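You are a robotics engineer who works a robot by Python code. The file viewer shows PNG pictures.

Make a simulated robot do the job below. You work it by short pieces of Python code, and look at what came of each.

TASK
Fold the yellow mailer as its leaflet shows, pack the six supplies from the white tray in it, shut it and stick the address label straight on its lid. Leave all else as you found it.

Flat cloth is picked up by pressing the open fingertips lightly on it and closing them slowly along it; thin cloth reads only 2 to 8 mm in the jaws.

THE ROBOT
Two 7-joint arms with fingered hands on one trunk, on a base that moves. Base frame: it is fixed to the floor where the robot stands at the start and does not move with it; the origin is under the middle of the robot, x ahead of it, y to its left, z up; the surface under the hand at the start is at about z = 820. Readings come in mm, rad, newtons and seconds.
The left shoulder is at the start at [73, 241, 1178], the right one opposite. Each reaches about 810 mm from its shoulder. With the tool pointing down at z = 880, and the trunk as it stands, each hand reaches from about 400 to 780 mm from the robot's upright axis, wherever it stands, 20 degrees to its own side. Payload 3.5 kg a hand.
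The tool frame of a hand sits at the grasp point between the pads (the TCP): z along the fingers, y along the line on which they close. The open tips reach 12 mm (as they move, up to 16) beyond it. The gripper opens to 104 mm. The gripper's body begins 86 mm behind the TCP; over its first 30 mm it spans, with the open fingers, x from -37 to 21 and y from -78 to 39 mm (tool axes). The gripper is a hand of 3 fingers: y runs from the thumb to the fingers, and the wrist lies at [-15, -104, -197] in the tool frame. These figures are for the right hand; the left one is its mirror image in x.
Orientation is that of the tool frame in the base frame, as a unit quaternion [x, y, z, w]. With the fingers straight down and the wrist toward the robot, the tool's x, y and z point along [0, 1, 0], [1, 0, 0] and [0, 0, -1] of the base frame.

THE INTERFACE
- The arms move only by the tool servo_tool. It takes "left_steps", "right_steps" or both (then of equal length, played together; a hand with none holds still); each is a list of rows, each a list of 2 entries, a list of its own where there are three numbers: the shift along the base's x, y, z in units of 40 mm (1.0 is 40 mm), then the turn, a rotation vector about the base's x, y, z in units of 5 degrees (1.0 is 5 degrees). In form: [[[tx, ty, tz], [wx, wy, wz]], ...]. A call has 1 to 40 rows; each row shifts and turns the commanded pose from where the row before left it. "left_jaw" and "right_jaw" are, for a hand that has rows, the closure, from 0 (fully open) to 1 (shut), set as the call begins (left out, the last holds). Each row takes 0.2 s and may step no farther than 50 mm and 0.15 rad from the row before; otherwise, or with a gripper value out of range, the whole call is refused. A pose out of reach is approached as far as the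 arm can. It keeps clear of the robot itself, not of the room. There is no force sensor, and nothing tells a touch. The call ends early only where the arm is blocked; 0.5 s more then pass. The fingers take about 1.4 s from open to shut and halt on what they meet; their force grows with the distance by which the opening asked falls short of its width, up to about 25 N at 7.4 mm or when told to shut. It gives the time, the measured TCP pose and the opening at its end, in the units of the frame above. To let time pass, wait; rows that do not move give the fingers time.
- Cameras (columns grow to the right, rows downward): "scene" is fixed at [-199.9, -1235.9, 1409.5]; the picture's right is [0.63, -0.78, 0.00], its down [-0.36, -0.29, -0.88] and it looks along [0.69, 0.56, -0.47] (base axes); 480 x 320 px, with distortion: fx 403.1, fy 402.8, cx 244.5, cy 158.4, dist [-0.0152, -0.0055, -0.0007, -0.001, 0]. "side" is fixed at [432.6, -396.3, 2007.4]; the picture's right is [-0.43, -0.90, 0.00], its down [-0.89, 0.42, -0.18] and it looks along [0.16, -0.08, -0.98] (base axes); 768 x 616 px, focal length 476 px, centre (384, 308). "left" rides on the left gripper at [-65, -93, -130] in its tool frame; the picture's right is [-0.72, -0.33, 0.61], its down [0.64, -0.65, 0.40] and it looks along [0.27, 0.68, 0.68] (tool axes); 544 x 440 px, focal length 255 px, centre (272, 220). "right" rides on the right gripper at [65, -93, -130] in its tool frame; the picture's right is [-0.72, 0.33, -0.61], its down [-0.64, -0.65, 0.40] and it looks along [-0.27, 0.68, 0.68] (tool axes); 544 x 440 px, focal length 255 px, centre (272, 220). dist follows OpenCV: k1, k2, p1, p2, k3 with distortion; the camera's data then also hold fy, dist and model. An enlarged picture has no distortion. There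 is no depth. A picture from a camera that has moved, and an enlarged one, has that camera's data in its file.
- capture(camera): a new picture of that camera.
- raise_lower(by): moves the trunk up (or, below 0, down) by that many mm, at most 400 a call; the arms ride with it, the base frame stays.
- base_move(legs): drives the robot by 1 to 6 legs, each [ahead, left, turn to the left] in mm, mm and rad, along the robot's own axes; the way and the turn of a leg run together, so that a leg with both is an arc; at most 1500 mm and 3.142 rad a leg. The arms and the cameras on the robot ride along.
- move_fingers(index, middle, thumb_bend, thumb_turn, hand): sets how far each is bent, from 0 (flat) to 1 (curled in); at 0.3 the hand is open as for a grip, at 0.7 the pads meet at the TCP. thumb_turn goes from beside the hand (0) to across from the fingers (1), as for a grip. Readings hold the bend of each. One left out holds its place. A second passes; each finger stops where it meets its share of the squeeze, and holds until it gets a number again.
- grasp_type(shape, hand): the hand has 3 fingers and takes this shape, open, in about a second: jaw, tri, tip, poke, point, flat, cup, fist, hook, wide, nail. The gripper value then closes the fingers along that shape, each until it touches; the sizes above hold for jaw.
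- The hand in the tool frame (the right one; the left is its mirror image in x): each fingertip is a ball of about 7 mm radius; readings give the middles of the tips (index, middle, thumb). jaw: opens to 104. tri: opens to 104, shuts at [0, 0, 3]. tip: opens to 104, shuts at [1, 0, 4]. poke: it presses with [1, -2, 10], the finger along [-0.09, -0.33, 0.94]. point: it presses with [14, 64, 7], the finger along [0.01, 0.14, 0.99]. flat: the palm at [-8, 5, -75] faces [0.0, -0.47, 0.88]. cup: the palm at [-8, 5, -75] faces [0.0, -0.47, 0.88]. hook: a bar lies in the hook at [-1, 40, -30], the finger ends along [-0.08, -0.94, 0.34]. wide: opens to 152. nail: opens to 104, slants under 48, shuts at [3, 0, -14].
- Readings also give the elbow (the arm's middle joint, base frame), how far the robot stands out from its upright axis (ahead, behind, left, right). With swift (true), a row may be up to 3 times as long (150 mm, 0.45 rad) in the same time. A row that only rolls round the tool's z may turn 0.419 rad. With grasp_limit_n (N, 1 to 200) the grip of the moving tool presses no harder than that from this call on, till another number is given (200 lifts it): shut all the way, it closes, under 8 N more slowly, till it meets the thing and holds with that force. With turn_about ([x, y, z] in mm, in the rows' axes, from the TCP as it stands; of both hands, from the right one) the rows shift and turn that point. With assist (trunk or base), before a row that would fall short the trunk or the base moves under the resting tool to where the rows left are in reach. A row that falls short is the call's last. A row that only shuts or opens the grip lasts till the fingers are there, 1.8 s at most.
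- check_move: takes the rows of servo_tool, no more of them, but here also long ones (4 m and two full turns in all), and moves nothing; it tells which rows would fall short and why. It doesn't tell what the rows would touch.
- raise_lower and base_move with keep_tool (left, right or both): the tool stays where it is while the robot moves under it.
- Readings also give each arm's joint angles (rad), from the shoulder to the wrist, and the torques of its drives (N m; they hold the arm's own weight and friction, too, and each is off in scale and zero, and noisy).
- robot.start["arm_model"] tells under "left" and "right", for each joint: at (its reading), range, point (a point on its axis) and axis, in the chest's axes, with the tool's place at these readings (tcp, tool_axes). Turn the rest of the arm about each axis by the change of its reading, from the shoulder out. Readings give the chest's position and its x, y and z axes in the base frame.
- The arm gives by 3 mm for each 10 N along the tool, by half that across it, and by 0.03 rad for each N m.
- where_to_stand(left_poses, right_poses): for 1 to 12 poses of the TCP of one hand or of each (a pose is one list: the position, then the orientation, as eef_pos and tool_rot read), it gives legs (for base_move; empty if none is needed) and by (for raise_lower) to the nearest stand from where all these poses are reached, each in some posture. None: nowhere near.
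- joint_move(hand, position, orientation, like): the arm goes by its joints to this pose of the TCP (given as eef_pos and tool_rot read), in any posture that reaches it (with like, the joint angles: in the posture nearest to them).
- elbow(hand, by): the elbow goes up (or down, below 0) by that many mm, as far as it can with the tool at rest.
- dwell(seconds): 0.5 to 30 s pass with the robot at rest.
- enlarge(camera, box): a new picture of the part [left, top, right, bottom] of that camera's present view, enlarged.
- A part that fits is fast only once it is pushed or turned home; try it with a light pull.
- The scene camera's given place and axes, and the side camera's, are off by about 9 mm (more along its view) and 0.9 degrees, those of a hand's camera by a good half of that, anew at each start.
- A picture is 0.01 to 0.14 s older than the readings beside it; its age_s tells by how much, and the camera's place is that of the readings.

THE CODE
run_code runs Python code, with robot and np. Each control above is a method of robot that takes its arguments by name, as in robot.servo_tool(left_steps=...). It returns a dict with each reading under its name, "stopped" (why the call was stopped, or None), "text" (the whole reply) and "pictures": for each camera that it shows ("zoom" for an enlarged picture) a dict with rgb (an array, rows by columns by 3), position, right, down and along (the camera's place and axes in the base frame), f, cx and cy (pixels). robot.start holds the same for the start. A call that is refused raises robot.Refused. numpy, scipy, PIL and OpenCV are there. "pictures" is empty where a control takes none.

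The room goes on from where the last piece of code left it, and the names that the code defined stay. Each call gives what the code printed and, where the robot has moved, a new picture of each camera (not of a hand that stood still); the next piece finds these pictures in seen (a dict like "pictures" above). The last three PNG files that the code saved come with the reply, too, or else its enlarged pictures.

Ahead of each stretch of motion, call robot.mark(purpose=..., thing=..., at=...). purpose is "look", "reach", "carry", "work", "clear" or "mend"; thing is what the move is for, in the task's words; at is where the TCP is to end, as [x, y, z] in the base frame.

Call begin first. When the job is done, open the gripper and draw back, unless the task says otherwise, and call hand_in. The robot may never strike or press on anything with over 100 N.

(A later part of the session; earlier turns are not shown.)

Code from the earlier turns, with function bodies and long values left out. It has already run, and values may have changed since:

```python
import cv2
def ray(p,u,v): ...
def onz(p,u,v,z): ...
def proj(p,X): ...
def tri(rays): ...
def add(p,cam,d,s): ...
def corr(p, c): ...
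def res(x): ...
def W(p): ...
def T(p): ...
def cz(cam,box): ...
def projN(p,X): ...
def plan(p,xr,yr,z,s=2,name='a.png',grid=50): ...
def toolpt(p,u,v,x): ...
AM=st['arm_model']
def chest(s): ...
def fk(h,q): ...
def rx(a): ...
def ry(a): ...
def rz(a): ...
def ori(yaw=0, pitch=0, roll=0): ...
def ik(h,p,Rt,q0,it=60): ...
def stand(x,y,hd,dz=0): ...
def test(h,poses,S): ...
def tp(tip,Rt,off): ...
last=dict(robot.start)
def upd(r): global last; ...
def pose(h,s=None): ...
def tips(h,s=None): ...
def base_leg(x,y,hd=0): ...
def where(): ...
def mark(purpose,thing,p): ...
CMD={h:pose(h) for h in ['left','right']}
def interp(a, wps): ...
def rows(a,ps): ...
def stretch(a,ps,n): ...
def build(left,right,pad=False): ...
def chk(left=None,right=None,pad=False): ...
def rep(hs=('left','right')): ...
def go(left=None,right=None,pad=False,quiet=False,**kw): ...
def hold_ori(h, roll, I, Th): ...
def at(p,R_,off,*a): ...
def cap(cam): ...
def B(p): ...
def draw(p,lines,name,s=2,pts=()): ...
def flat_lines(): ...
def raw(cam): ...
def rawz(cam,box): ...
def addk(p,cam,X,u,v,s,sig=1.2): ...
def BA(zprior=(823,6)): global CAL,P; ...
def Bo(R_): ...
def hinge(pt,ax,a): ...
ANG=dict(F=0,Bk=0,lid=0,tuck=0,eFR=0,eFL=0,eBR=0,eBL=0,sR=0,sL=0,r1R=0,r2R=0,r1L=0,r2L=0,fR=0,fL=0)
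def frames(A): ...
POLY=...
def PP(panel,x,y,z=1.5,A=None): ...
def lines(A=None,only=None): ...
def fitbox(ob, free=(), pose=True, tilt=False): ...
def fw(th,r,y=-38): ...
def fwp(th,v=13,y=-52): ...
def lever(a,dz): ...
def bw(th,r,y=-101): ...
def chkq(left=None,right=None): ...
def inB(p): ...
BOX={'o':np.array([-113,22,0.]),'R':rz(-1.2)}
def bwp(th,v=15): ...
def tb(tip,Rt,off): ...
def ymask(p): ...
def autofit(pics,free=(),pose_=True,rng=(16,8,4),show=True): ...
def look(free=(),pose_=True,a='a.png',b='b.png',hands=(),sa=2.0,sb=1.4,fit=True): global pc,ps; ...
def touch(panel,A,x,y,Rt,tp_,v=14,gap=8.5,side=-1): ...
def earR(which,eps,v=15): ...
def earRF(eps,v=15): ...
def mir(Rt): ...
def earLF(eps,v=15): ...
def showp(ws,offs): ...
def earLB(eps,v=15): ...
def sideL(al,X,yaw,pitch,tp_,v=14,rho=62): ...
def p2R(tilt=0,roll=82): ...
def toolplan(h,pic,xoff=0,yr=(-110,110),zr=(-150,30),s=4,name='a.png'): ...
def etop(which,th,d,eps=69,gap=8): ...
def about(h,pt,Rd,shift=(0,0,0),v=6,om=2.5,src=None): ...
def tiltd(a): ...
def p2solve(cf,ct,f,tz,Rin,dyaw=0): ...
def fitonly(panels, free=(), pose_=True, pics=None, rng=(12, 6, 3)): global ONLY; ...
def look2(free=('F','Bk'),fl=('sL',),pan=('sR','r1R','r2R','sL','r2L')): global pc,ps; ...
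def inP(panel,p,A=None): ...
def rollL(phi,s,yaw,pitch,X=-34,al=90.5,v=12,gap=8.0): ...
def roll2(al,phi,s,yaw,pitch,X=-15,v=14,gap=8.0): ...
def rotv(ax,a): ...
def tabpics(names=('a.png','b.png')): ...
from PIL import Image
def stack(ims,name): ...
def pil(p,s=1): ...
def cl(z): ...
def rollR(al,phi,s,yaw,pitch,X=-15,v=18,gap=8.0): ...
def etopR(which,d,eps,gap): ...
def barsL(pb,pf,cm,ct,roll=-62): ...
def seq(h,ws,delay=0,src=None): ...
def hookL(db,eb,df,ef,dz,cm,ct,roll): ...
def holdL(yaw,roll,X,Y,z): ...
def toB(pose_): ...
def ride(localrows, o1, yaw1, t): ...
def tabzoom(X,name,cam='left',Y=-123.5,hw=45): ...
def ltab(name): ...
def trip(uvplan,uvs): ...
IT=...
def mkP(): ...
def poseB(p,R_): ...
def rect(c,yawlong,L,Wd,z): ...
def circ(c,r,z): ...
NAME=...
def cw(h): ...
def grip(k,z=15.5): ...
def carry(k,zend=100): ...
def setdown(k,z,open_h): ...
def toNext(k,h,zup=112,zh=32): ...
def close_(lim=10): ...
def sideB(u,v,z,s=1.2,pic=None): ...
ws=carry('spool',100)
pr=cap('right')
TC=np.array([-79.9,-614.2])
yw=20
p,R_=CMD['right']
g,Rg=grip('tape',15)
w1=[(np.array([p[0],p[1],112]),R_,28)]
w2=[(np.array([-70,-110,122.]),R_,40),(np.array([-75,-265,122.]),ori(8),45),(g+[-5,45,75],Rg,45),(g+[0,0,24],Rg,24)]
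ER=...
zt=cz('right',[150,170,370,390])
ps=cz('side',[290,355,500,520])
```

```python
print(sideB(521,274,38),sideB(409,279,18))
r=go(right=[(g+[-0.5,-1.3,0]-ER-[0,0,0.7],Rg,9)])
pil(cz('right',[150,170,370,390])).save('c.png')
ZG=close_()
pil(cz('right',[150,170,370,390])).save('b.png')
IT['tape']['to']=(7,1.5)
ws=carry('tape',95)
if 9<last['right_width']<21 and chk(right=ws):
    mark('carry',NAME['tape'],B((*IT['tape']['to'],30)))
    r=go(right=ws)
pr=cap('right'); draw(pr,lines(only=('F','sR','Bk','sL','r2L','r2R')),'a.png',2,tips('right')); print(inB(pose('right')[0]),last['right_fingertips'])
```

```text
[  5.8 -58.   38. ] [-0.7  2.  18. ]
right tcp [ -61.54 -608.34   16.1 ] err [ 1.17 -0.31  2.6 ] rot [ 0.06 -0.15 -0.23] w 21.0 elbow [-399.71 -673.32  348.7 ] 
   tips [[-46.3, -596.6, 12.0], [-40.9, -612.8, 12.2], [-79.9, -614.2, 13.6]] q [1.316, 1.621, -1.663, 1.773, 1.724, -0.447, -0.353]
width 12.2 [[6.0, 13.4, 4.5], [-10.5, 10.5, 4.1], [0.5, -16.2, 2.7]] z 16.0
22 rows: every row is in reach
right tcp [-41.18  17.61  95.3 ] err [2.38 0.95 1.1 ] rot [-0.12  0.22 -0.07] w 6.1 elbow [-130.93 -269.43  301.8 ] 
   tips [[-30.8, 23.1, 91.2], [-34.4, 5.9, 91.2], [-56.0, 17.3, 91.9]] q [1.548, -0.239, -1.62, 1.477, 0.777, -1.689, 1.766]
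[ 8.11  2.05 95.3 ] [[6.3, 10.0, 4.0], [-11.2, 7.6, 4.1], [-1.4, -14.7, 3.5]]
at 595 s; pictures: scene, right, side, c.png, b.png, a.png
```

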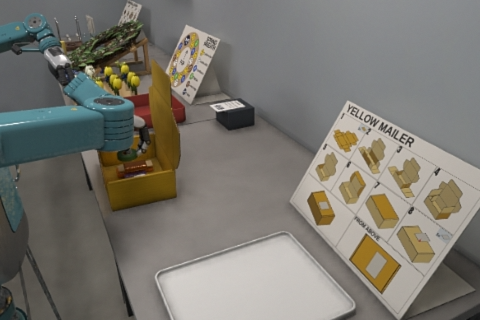

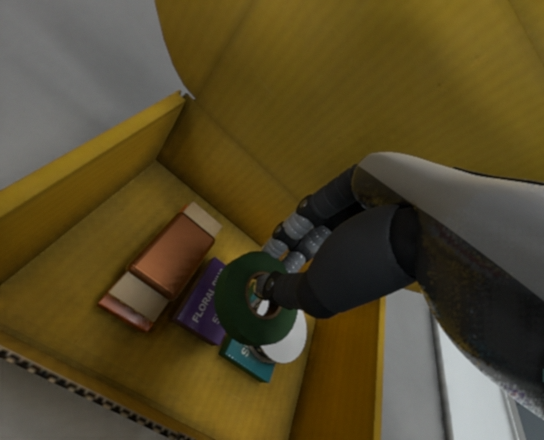

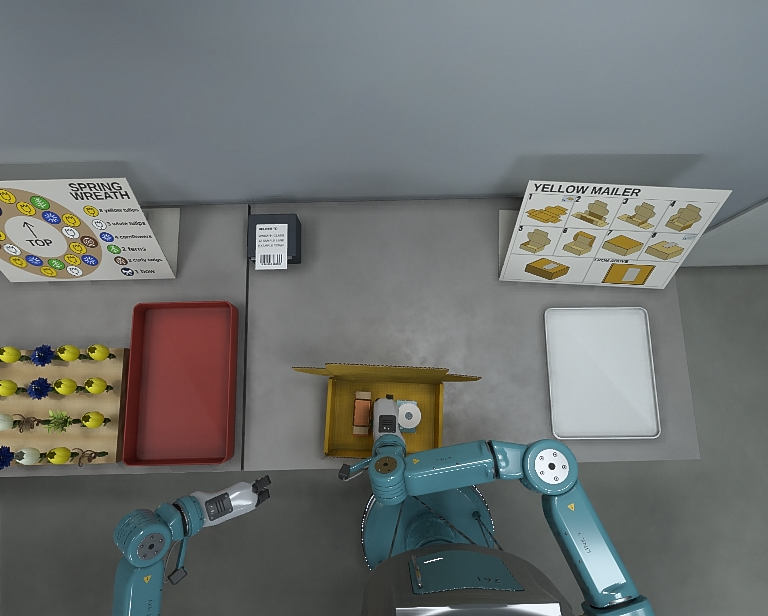

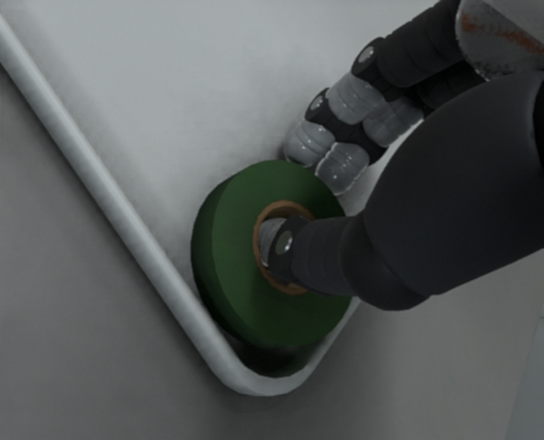

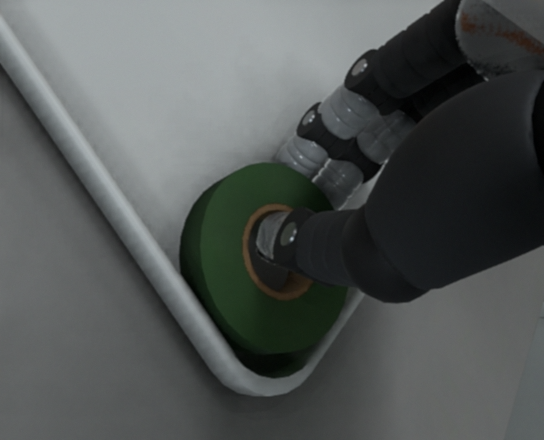

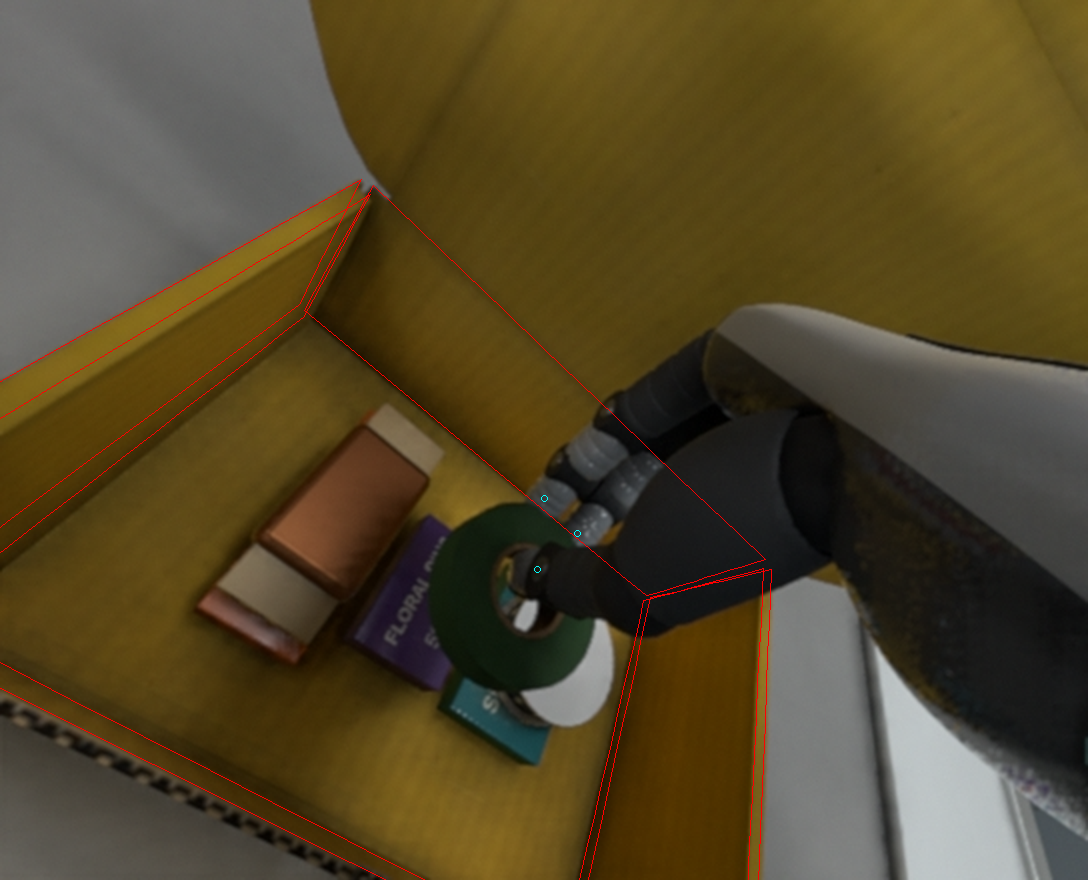

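```python
zt=cz('right',[190,220,330,360]); p,R_=pose('right')
def tcirc(c,r,tilt=0):
    Rr=rx(tilt); return [p+R_@(np.array(c)+Rr@[r*np.cos(a),r*np.sin(a),0]) for a in np.linspace(0,2*np.pi,37)]
draw(zt,[tcirc((2,-23,1),28),tcirc((2,-23,1),12.5),tcirc((2,-23,14),28)],'a.png',2,tips('right'))
sc=cz('scene',[105,130,165,185]); draw(sc,[tcirc((2,-23,1),28),tcirc((2,-23,14),28)],'b.png',2)
```

```text
at 598 s; pictures: a.png, b.png
```

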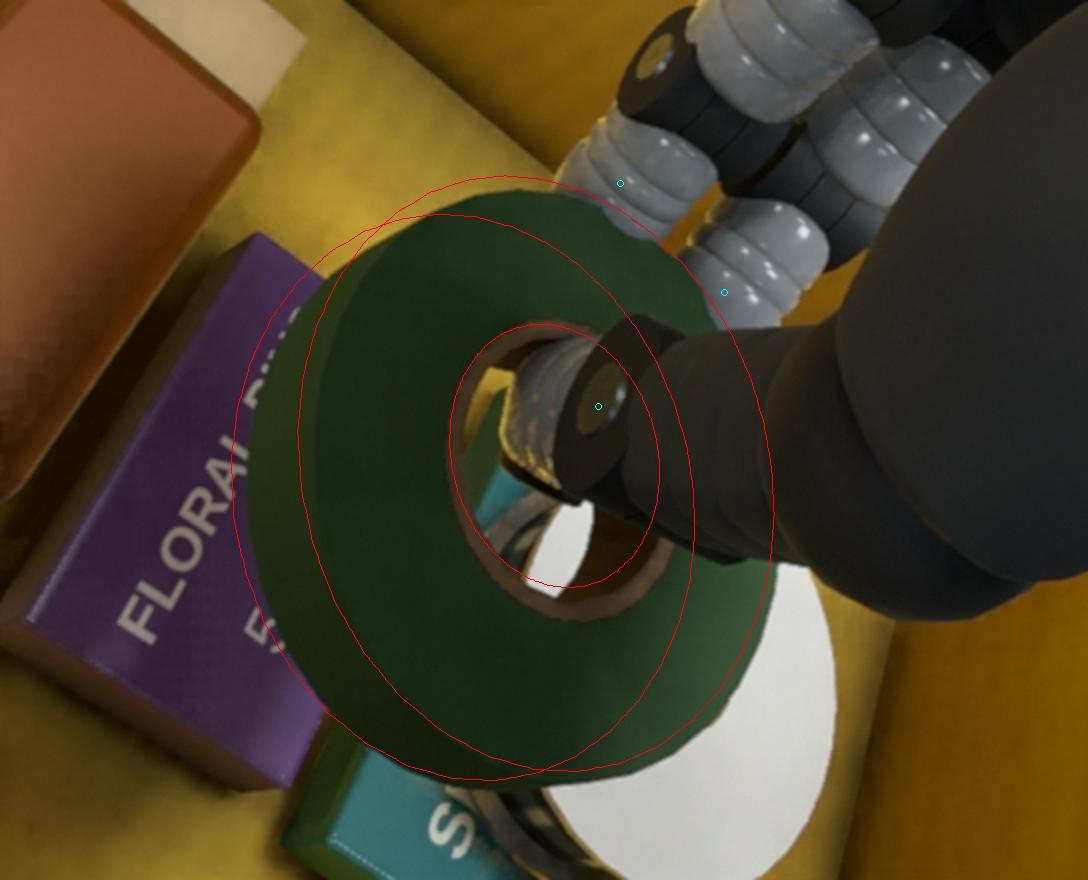

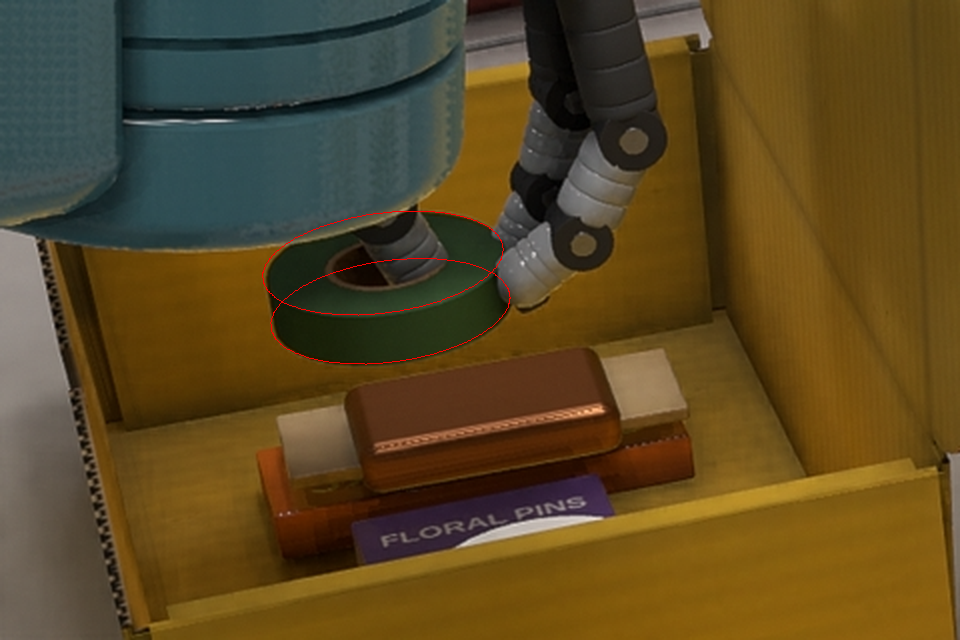

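```python
IT['tape']['to']=(11,-0.5)
setdown('tape',31.8,20)
pil(cz('right',[130,150,390,400])).resize((1088,880)).save('a.png')
lf=cz('side',[495,170,745,300]); pil(lf).resize((1536,1232),Image.LANCZOS).save('b.png')
lf=cz('scene',[285,95,480,320]); pil(lf).resize((1440,960),Image.LANCZOS).save('c.png')
```

```text
4 rows: every row is in reach
right tcp [-39.87  14.03  32.4 ] err [1.   0.12 1.7 ] rot [-0.03  0.16 -0.07] w 6.2 elbow [-145.85 -271.41  250.7 ] 
   tips [[-29.4, 19.6, 28.4], [-33.1, 2.3, 28.3], [-55.1, 15.8, 29.3]] q [1.354, -0.227, -1.635, 1.415, 0.581, -1.644, 1.726]
at [ 9.7 -1.4 32.4]
22.8 [[5.7, 19.3, 3.6], [-11.2, 19.2, 4.7], [-0.2, -20.3, 3.4]]
at 607 s; pictures: scene, right, side, a.png, b.png, c.png
```

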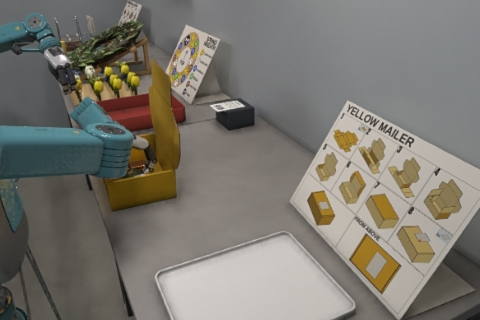

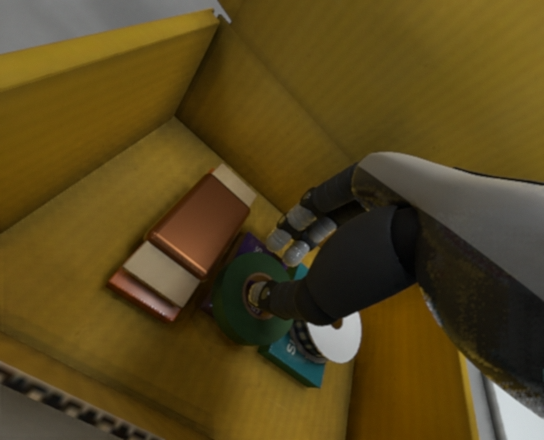

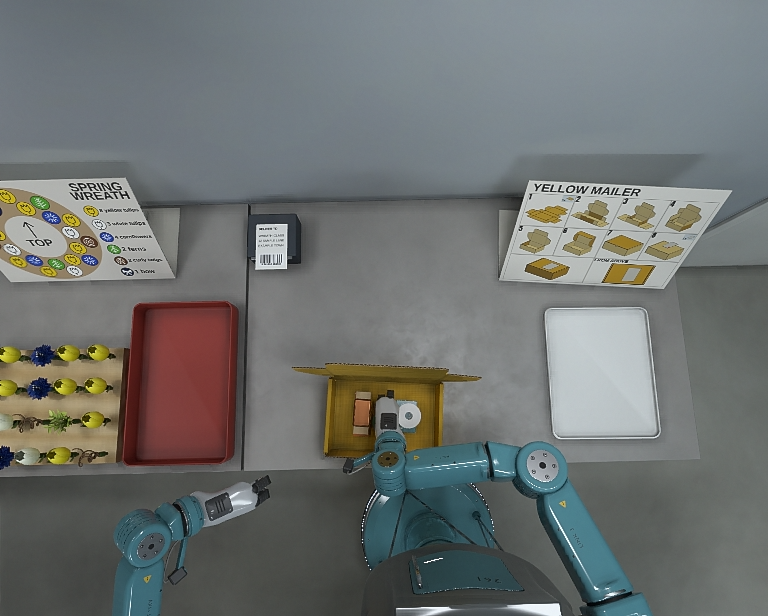

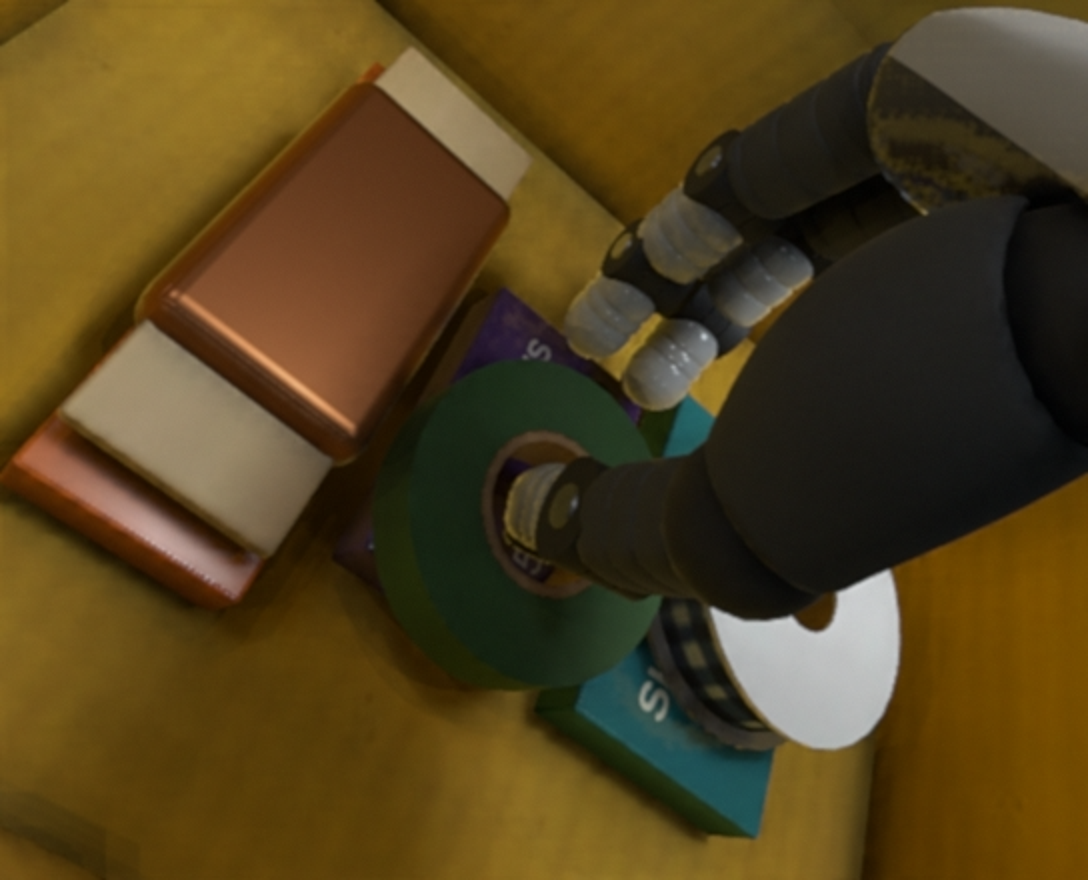

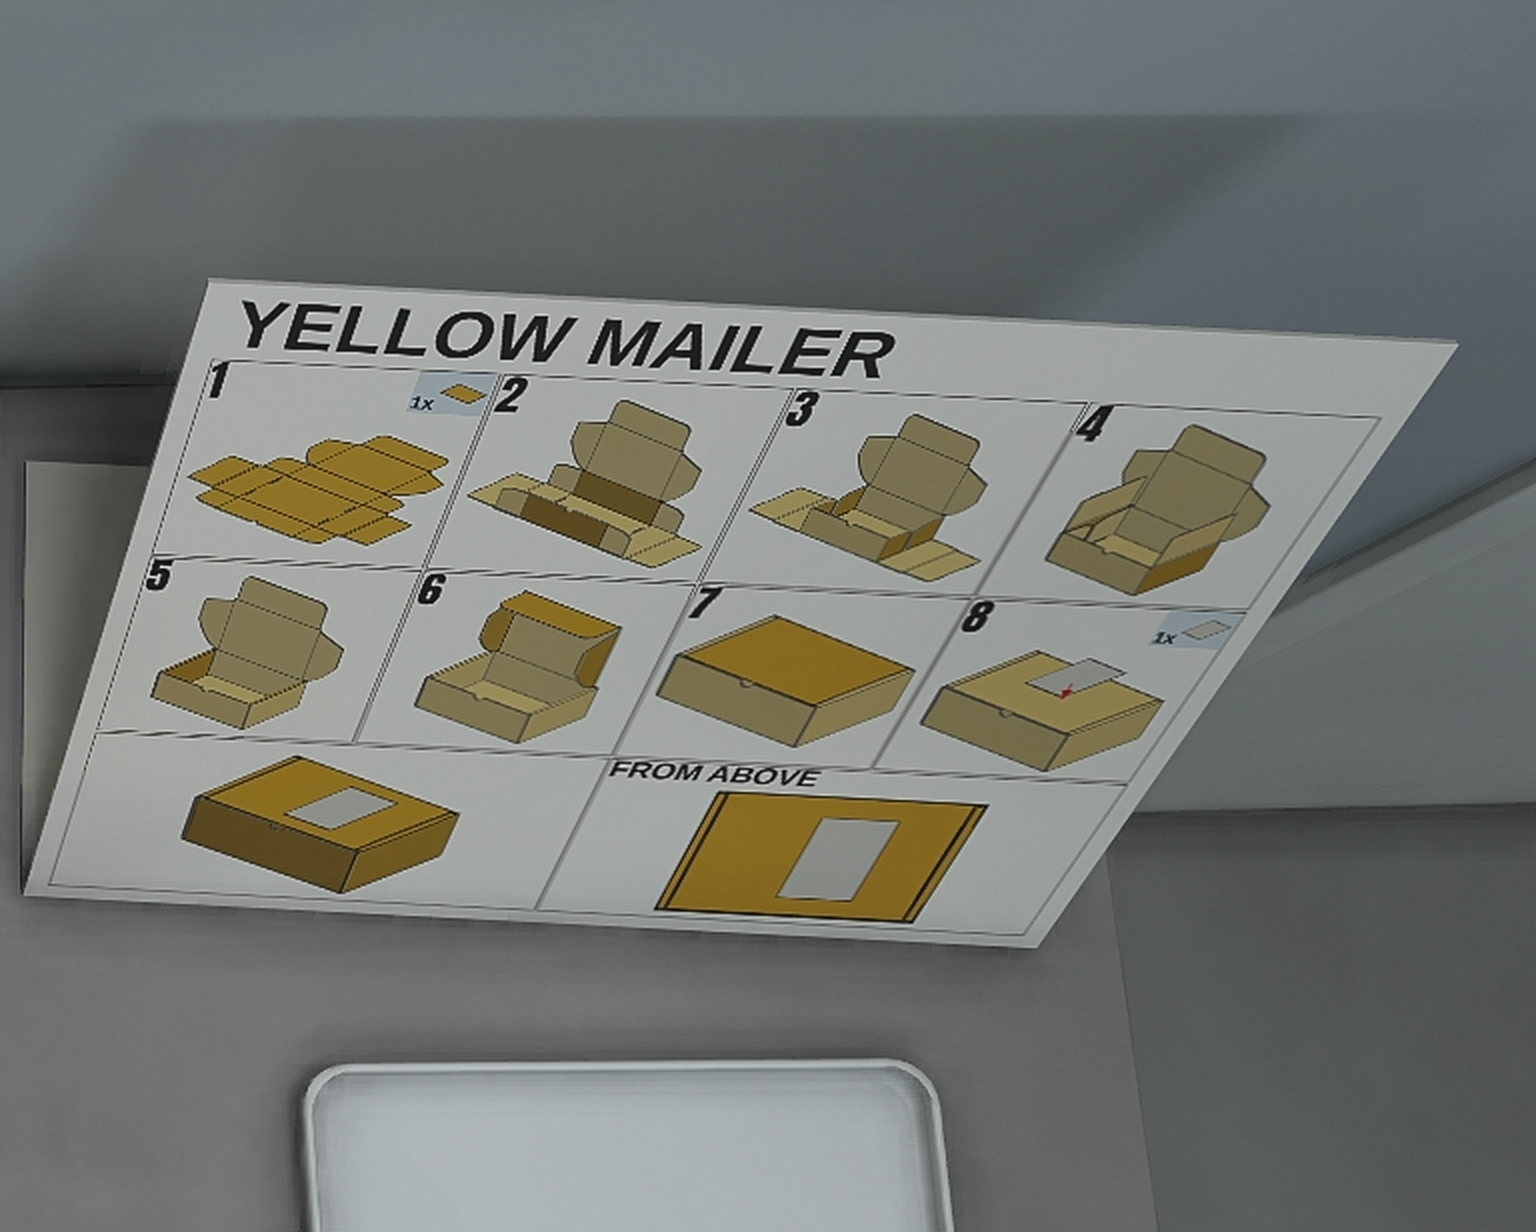

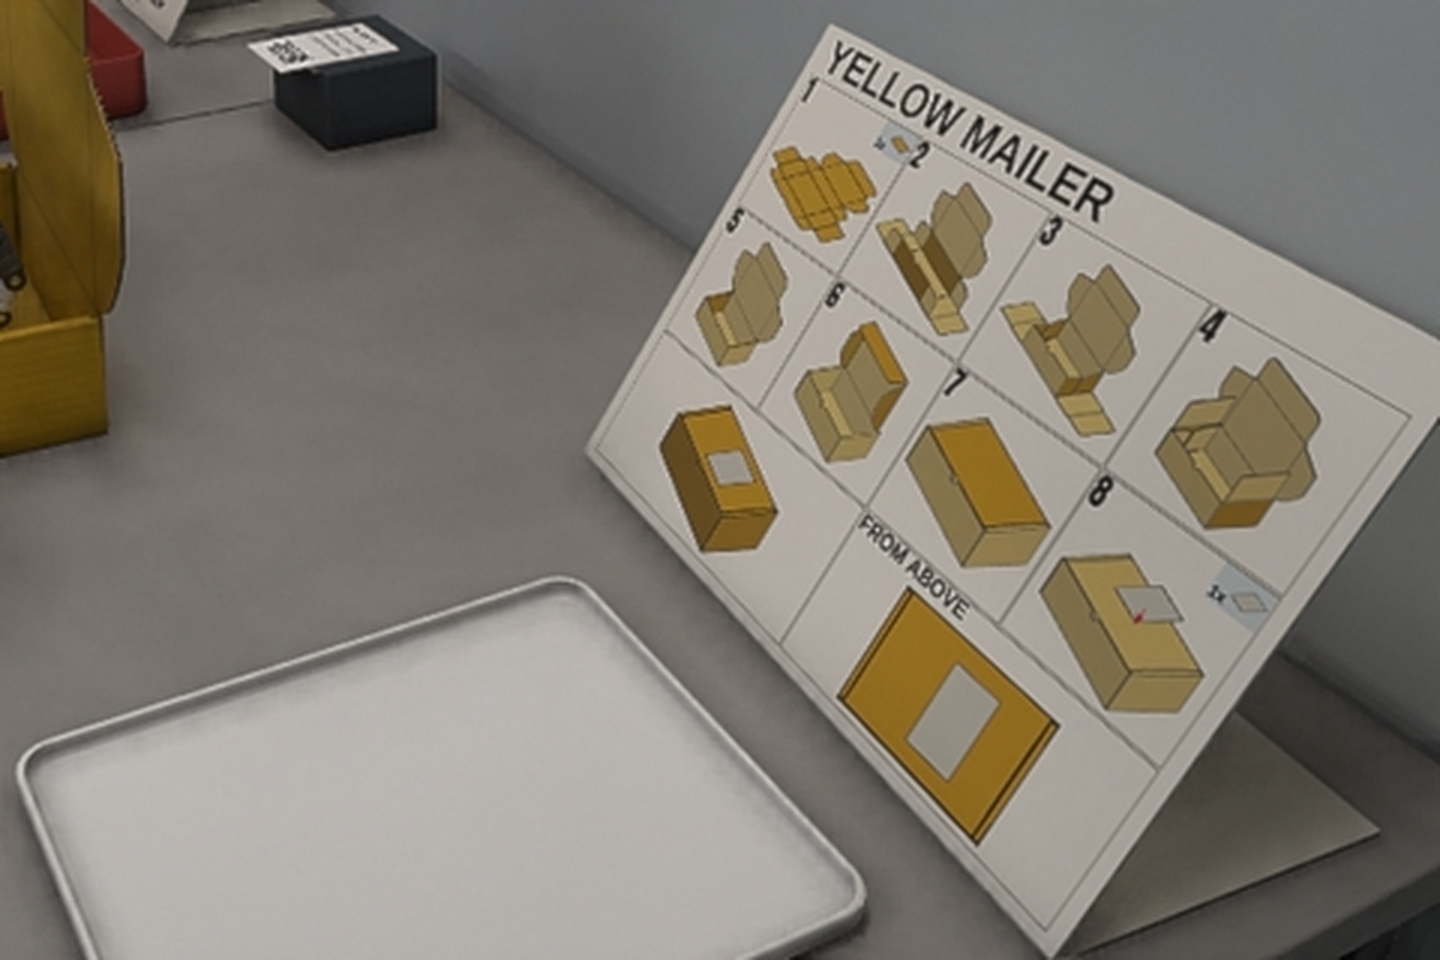

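```python
def handpts(h,hs):
    # capsule chain points (tool frame) with radii
    m=-1 if h=='left' else 1; out={}
    dip=np.interp(hs,[10,33,59],[24,45,67]); dz=np.interp(hs,[10,33,59],[-3,-6,-10]); pip=np.interp(hs,[10,33,59],[37,54,67]); pz=np.interp(hs,[10,33,59],[-28,-33,-40])
    for n,x in (('idx',6),('mid',-11)):
        out[n]=([(m*x,hs,4),(m*x,dip,dz),(m*x,pip,pz),(m*x,30,-80)],[7,8,8.5,10])
    out['thm']=([(0,-hs,3),(0,-hs-8,-15),(0,-41+(33-hs)*.45,-50),(0,-38,-90)],[7,9,12,18])
    out['body']=([(-m*5,12,-92),(-m*10,-45,-140),(-m*15,-104,-197)],[27,34,48])
    out['cam']=([(m*65,-93,-130),(m*30,-85,-165)],[22,10])
    return out
def cloud(h,hs,ps_):
    P=[];Rr=[];N=[]
    for n,(c,rad) in handpts(h,hs).items():
        c=np.array(c,float)
        for i in range(len(c)-1):
            for t in np.linspace(0,1,7): P.append(c[i]+(c[i+1]-c[i])*t); Rr.append(rad[i]+(rad[i+1]-rad[i])*t); N.append('%s%.1f'%(n,i+t))
    return ps_[0]+np.array(P)@ps_[1].T,np.array(Rr),N
def clear(h,hs,ps_,A,panels=('lid','tuck','fL','fR','F','Bk','sL','sR','r1L','r1R','r2L','r2R'),lim=8):
    P,Rr,N=cloud(h,hs,ps_); Pb=inB(P); M=frames(A); res=[]
    for k in panels:
        Q=(np.c_[Pb,np.ones(len(Pb))]@np.linalg.inv(M[k]).T)[:,:3]; poly=np.array(POLY[k],np.float32)
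        d2=np.array([max(0,-cv2.pointPolygonTest(poly,(float(q[0]),float(q[1])),True)) for q in Q])
        d=np.hypot(d2,np.maximum(abs(Q[:,2]-1.5)-1.5,0))-Rr; i=d.argmin()
        if d[i]<lim: res.append('%s/%s %.0f'%(k,N[i],d[i]))
    i=(P[:,2]-Rr).argmin()
    if P[i,2]-Rr[i]<25: res.append('table/%s %.0f'%(N[i],P[i,2]-Rr[i]))
    return res
def align(a,b,za,zb):
    # rotation taking a->b and za as near zb as can be
    def fr(u,w): u=u/np.linalg.norm(u); w=w-u*(u@w); w/=np.linalg.norm(w); return np.c_[u,w,np.cross(u,w)]
    return fr(b,zb)@fr(a,za).T
def fork(h,f,gt=0,gm=0,zdir=(0,0,-1),dr=4,rt=117,dt=61,hs=18.5,up=0,lid=0):
    s=1 if h=='left' else -1; k='fL' if s>0 else 'fR'; M=frames(dict(ANG,lid=lid,**{k:f}))[k]
    th=np.array([0,-hs,3.]); mi=np.array([s*11,hs,4.]); L=np.linalg.norm(mi-th); a=17+gt+gm
    dd=np.sqrt(L*L-a*a-dr*dr)
    Pt=B((M@[166+rt+up,s*(120+dt),1.5-8.5-gt,1])[:3]); Pm=B((M@[166+rt+dr+up,s*(120+dt-dd),1.5+8.5+gm,1])[:3])
    R_=align(mi-th,Pm-Pt,np.array([0,0,1.]),BOX['R']@(np.array(zdir,float)*[1,s,1])); return (Pt-R_@th,R_)
FS=[(0,6,6,(.27,0,-1),4,36),(0,6,6,(.27,0,-1),4,0),(3,0,0,(.27,0,-1),4,0),(25,0,0,(.25,-.05,-1),4,0),(50,0,1,(.22,-.1,-1),5,0),(75,0,2.5,(.22,-.15,-1),6,0),(98,0,4,(.22,-.2,-1),7,0)]
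FW={}
for h in ('left','right'):
    FW[h]=[fork(h,f,gt,gm,z,dr,up=u) for f,gt,gm,z,dr,u in FS]
    for (f,*_),w in zip(FS,FW[h]): print(h,f,inB(w[0]).round(0),clear(h,18.5,w,dict(ANG,fL=f,fR=f)),'wrist',(w[0]+w[1]@[0,-104,-197]).round(0))
print(ANG)
```

```text
left 0 [ 95. 174. 240.] [] wrist [161. 268. 419.]
left 0 [ 93. 174. 204.] ['fL/mid0.0 5'] wrist [158. 268. 383.]
left 3 [ 89. 168. 204.] ['fL/mid0.0 -1'] wrist [ 93. 300. 385.]
left 25 [ 71. 162. 205.] ['fL/mid0.0 -1'] wrist [ 26. 298. 389.]
left 50 [ 56. 148. 207.] ['fL/thm0.0 0'] wrist [-24. 278. 391.]
left 75 [ 47. 128. 209.] ['fL/thm0.0 0'] wrist [-60. 250. 391.]
left 98 [ 47. 108. 210.] ['lid/mid2.0 4', 'tuck/mid2.0 4', 'fL/thm0.0 -0'] wrist [-84. 224. 386.]
right 0 [  95. -174.  240.] [] wrist [ 122. -263.  419.]
right 0 [  93. -174.  204.] ['fR/mid0.0 5'] wrist [ 119. -263.  383.]
right 3 [  89. -168.  204.] ['fR/mid0.0 -1'] wrist [  50. -286.  385.]
right 25 [  71. -162.  205.] ['fR/mid0.0 -1'] wrist [ -16. -274.  389.]
right 50 [  56. -148.  207.] ['fR/thm0.0 0'] wrist [ -63. -246.  391.]
right 75 [  47. -128.  209.] ['fR/thm0.0 0'] wrist [ -94. -213.  391.]
right 98 [  47. -108.  210.] ['lid/mid2.0 4', 'tuck/mid2.0 4', 'fR/thm0.0 -0'] wrist [-114. -184.  386.]
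{'F': 86.81473806235051, 'Bk': 86.66394583693203, 'lid': 0.27127723717295943, 'tuck': 0, 'eFR': 90, 'eFL': 90, 'eBR': 90, 'eBL': 90, 'sR': 89.5, 'sL': 90, 'r1R': 88, 'r2R': 92, 'r1L': 80, 'r2L': 100, 'fR': 0, 'fL': 0}
at 607 s; pictures: none, as the robot has not moved
```

```python
ANG.update(r1L=88,r2L=92)
FS=[(0,4,4,(.38,0,-1),4,40),(0,4,4,(.38,0,-1),4,0),(3,0,0,(.34,0,-1),4,0),(25,0,0,(.28,-.05,-1),4,0),(50,0,1,(.22,-.1,-1),5,0),(75,0,2.5,(.22,-.15,-1),6,0),(98,0,4,(.22,-.2,-1),7,0)]
for h in ('left','right'):
    FW[h]=[fork(h,f,gt,gm,z,dr,up=u) for f,gt,gm,z,dr,u in FS]
    for (f,*_),w in list(zip(FS,FW[h]))[:3]: print(h,f,inB(w[0]).round(0),clear(h,18.5,w,dict(ANG,fL=f,fR=f)),'wrist',(w[0]+w[1]@[0,-104,-197]).round(0))
p,R_=CMD['right']
aR=[(p+[0,0,22],R_,11),(B((-5,-5,125)),R_,30),(B((-10,-150,215)),ori(60),40),(B((45,-200,268)),ori(120,0,-10),36),FW['right'][0]+(22,)]
aL=[(B((20,215,262)),ori(-115,0,10),38),FW['left'][0]+(22,)]
for h,a in (('left',aL),('right',aR)):
    print(h,chkq(**{h:a+[w+(12,5) for w in FW[h][1:]]}))
    for w in interp(CMD[h],a): 
        c=clear(h,18.5,w,ANG,lim=12)
        if c: print('  ',inB(w[0]).round(0),c)
```

```text
left 0 [ 95. 172. 244.] [] wrist [129. 294. 421.]
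left 0 [ 92. 172. 204.] ['fL/mid0.0 3'] wrist [127. 294. 382.]
left 3 [ 89. 168. 204.] ['fL/mid0.0 -1'] wrist [ 82. 306. 383.]
right 0 [  95. -172.  244.] [] wrist [  87. -285.  421.]
right 0 [  92. -172.  204.] ['fR/mid0.0 3'] wrist [  85. -284.  382.]
right 3 [  89. -168.  204.] ['fR/mid0.0 -1'] wrist [  38. -289.  383.]
left left hand would fall short: row 12 (row 12: joint 6 at its end (1 is at the shoulder); short by 7.0 mm and 0.052 rad; another posture of the arm reaches the last pose; wi
   [ 95. 172. 244.] ['fL/mid0.0 11']
right every row is in reach
   [  95. -172.  244.] ['fR/mid0.0 11']
at 610 s; pictures: scene, side
```

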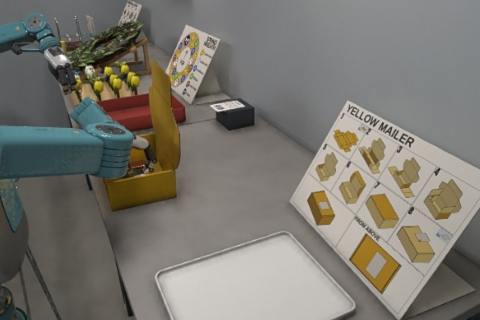

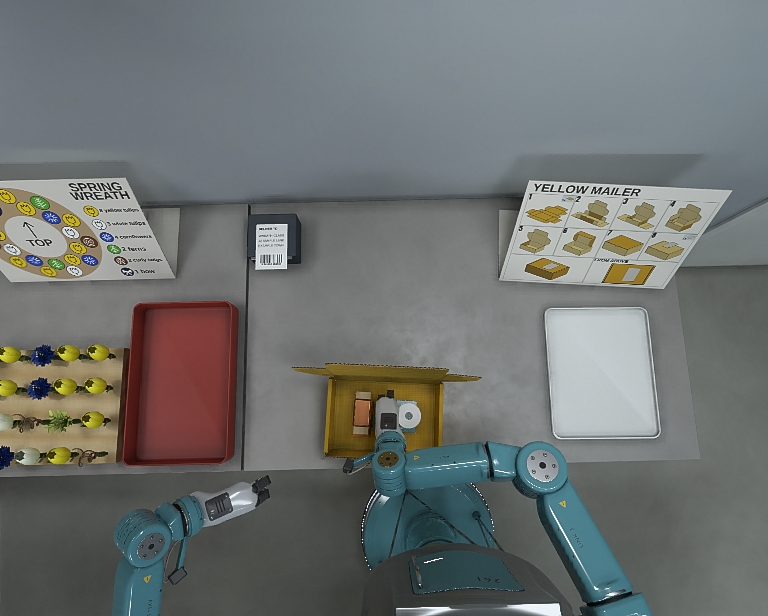

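```python
HS=18.5
def tipsT(h,hs=HS):
    m=-1 if h=='left' else 1; return [np.array([m*6,hs,4.]),np.array([-m*11,hs,4.])]
def flapPush(h,f,lam,r=120,d=54,yaw=90,pitch=60,gap=8.5,v=12):
    s=1 if h=='left' else -1; k='fL' if s>0 else 'fR'
    return touch(k,{k:f,'lid':lam},166+r,s*(120+d),Bo(ori(-s*yaw,pitch)),tipsT(h),v,gap)
def tuckPush(tau,Y=-40,d=60,yaw=10,pitch=28,gap=8.5,lam=None,v=12):
    return touch('tuck',dict(tuck=tau,lid=ANG['lid'] if lam is None else lam),329.5+d,Y,Bo(ori(yaw,pitch)),tipsT('right'),v,gap)
def lidSup(gap=8.5,r=128,Y=35,v=12): return touch('lid',{},166+r,Y,Bo(ori(62,0,-72)),tipsT('left'),v,gap,side=1)
def corner(lam,tau,Y=-50,dt=52,hs=59,side=45,gt=8.5,gf=8.5,v=10):
    M=frames(dict(ANG,lid=lam,tuck=tau)); Pt=B((M['tuck']@[329.5+dt,Y,1.5-gt,1])[:3])
    th=np.array([0,-hs,2.]); mi=np.array([-11,hs,4.]); L=np.linalg.norm(mi-th)
    rr=np.linspace(20,163,600); Q=np.array([B((M['lid']@[166+r,Y,1.5-gf,1])[:3]) for r in rr]); i=np.abs(np.linalg.norm(Q-Pt,axis=1)-L).argmin()
    u=Q[i]-Pt; u/=np.linalg.norm(u); ny=BOX['R'][:,1]; z0=np.cross(ny,u); zd=z0*np.cos(np.radians(side))+ny*np.sin(np.radians(side))
    R_=align(mi-th,Q[i]-Pt,np.array([0,0,1.]),zd); return (Pt-R_@th,R_,v)
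PL={'f_hover':FW['left'][0],'f0':FW['left'][1],'f50':FW['left'][4],'f98':FW['left'][6],'sup':lidSup()[:2],'p50':flapPush('left',50,0,yaw=100)[:2],'p97':flapPush('left',97,0)[:2],'p97_58':flapPush('left',97,58)[:2]}
PR={'f_hover':FW['right'][0],'f0':FW['right'][1],'f98':FW['right'][6],'t0':tuckPush(0)[:2],'t75':tuckPush(75)[:2],'p50':flapPush('right',50,0,yaw=100)[:2],'p97_58':flapPush('right',97,58)[:2],'c60':corner(55,60)[:2],'c104':corner(60,104)[:2],'c_in':corner(72,100)[:2]}
for dz in (0,130):
    print('dz',dz); test('left',PL,stand(-478,47,-4,dz)); test('right',PR,stand(-478,47,-4,dz))
print(AM['left']['range'])
```

```text
dz 0
  f_hover err 0.000 q [ 1.6  0.5 -0.9  1.   2.  -2.  -1.9] elbow [-104.66  380.79  326.3 ] reach 532
  f0 err 0.000 q [ 1.5  0.5 -0.9  1.1  2.  -1.9 -1.9] elbow [-110.51  388.17  303.74] reach 525
  f50 err 0.000 q [ 1.3  0.9 -0.9  1.9  1.7 -1.3 -0.6] elbow [-171.23  481.46  289.3 ] reach 382
  f98 err 0.000 q [ 1.3  0.9 -1.   2.2  1.2 -1.2  0.5] elbow [-169.07  478.43  287.41] reach 322
  sup err 0.001 q [ 0.6  0.1 -1.   2.2 -0.8 -1.7  2.2] elbow [-236.79  264.19   93.65] reach 322
  p50 err 0.000 q [ 0.9  0.5 -0.3  1.1 -0.8  1.7  1.8] elbow [-183.25  409.41  173.15] reach 523
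  p97 err 0.000 q [ 0.6  0.6 -0.2  1.5 -0.9  1.3  1.9] elbow [-236.11  426.61  137.19] reach 456
  p97_58 err 0.000 q [ 0.3  0.6 -0.2  1.7 -0.9  1.4  1.6] elbow [-323.72  438.83  104.  ] reach 432
  f_hover err 0.018 q [-1.1  2.6  1.3  1.1  2.6 -1.7 -2.2] elbow [-173.52 -356.93  419.56] reach 530
  f0 err 0.011 q [-1.2  2.6  1.2  1.1  2.7 -1.6 -2.2] elbow [-173.04 -358.04  414.82] reach 524
  f98 err 0.000 q [-0.6  2.4  0.7  2.2  1.2 -0.3  1. ] elbow [-256.21 -391.64  517.19] reach 320
  t0 err 0.084 q [-1.1  2.6  1.5  2.2  0.7 -1.5  1.6] elbow [-176.33 -355.77  431.95] reach 318
  t75 err 0.138 q [-1.2  2.6  1.5  2.4  0.7 -1.7  1.8] elbow [-174.23 -355.96  424.48] reach 256
  p50 err 0.108 q [-1.2  2.6  0.3  1.1  0.9  1.7  0.8] elbow [-178.49 -371.43  397.64] reach 520
  p97_58 err 0.162 q [-1.2  2.6  0.2  1.7  1.   1.5  0.2] elbow [-181.31 -375.85  395.49] reach 429
  c60 err 0.001 q [-1.2  2.2  1.1  2.4  0.7 -0.6  2.3] elbow [-240.37 -436.13  395.45] reach 257
  c104 err 0.001 q [-1.2  2.3  0.8  2.4  0.  -0.7  2.7] elbow [-219.12 -418.24  395.24] reach 264
  c_in err 0.001 q [-1.2  2.5  0.6  2.4 -0.4 -1.   3. ] elbow [-186.47 -381.94  398.59] reach 255
dz 130
  f_hover err 0.000 q [ 1.4  0.5 -1.   1.1  1.9 -1.8 -2.1] elbow [-119.31  391.18  402.31] reach 530
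  f0 err 0.000 q [ 1.3  0.5 -1.1  1.   1.9 -1.7 -2.2] elbow [-123.93  388.66  385.64] reach 533
  f50 err 0.000 q [ 1.1  0.9 -1.1  1.9  1.5 -1.  -0.7] elbow [-195.15  487.24  375.99] reach 391
  f98 err 0.000 q [ 1.   0.9 -1.1  2.1  0.8 -1.   0.5] elbow [-202.64  480.34  352.55] reach 335
  sup err 0.000 q [-0.  -0.2 -0.6  1.9 -1.2 -0.9  2.2] elbow [-415.62  199.77  194.18] reach 380
  p50 err 0.000 q [ 0.9  0.3 -0.3  0.5 -1.1  1.9  1.3] elbow [-162.81  360.62  299.85] reach 575
  p97 err 0.001 q [ 0.5  0.4 -0.1  1.2 -1.1  1.6  1.5] elbow [-247.38  375.65  234.1 ] reach 515
  p97_58 err 0.000 q [ 0.3  0.4 -0.1  1.1 -1.1  1.6  1.3] elbow [-310.28  376.53  207.98] reach 519
  f_hover err 0.000 q [ 1.3  0.5 -0.8  1.1  1.7 -1.9 -2. ] elbow [-173.2  -331.67  377.64] reach 528
  f0 err 0.000 q [ 1.2  0.5 -0.8  1.   1.7 -1.9 -2.1] elbow [-179.29 -329.32  361.85] reach 532
  f98 err 0.000 q [ 0.7  0.7 -0.7  2.1  0.8 -1.2  0.3] elbow [-285.07 -391.04  296.34] reach 334
  t0 err 0.000 q [ 0.8  0.3 -0.9  2.2 -0.1 -1.6  0.8] elbow [-229.41 -277.32  265.61] reach 316
  t75 err 0.001 q [ 0.7  0.3 -1.   2.4 -0.3 -1.6  0.9] elbow [-269.31 -285.5   238.71] reach 270
  p50 err 0.000 q [ 1.2  0.5 -1.6  0.6  0.   1.8  1. ] elbow [-198.81 -345.36  344.12] reach 573
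  p97_58 err 0.000 q [ 0.9  0.8 -1.6  1.2  0.1  1.3  0.7] elbow [-284.68 -400.54  306.91] reach 518
  c60 err 0.000 q [ 0.5  0.8 -0.9  2.2  0.6 -0.9  1.4] elbow [-333.64 -405.83  283.19] reach 309
  c104 err 0.000 q [ 0.4  0.8 -0.9  2.1  0.4 -0.7  1.4] elbow [-356.41 -395.44  264.75] reach 335
  c_in err 0.001 q [ 0.2  0.7 -0.8  2.1 -0.  -0.5  1.4] elbow [-402.98 -380.44  243.59] reach 345
[[-1.15192, 2.96706], [-0.40143, 2.56563], [-2.56563, 2.56563], [0.03491, 2.51327], [-2.86234, 2.86234], [-2.00713, 2.00713], [-3.00197, 3.00197]]
at 610 s; pictures: none, as the robot has not moved
```

```python
import inspect
print(BOX,ANG)
ps=cz('side',[290,355,500,520]);pc=cz('scene',[55,105,195,265])
```

```text
{'o': array([-49.42,  16.16,   0.  ]), 'R': array([[ 1.  ,  0.07,  0.  ],
       [-0.07,  1.  , -0.  ],
       [-0.  ,  0.  ,  1.  ]])} {'F': 86.81473806235051, 'Bk': 86.66394583693203, 'lid': 0.27127723717295943, 'tuck': 0, 'eFR': 90, 'eFL': 90, 'eBR': 90, 'eBL': 90, 'sR': 89.5, 'sL': 90, 'r1R': 88, 'r2R': 92, 'r1L': 88, 'r2L': 92, 'fR': 0, 'fL': 0}
at 612 s; pictures: 846_zoom.png, 847_zoom.png
```

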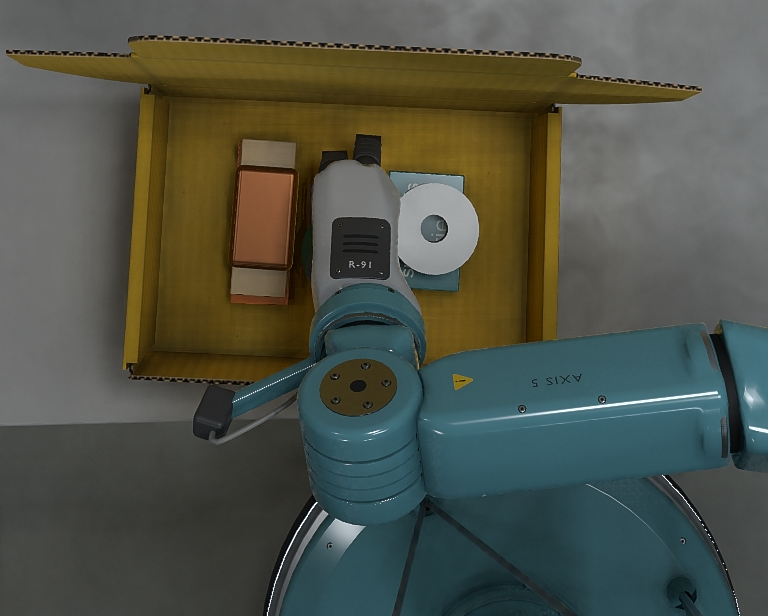

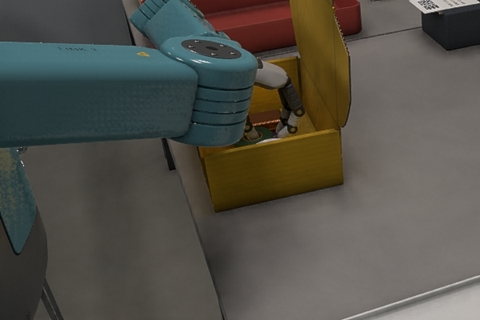

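```python
p,R_=CMD['right']; print(inB(p), last.keys() if False else '')
mark('clear','tape',B([5,-1.4,130]))
go(right=[(p+[0,0,24],R_,8),(B([5,-1.4,130]),R_,26)])
ps=cz('side',[290,355,500,520]);pc=cz('scene',[55,105,195,265])
```

```text
[ 8.69 -1.62 30.7 ] 
right tcp [-45.58  14.5  131.1 ] err [-1.05  0.1   1.1 ] rot [0.13 0.19 0.09] w 22.8 elbow [-129.62 -270.6   318.8 ] 
   tips [[-25.9, 18.8, 127.4], [-27.2, 2.0, 126.3], [-65.9, 15.8, 127.8]] q [1.6, -0.229, -1.546, 1.525, 0.815, -1.759, 1.749]
at 615 s; pictures: scene, right, side, 849_zoom.png, 850_zoom.png
```

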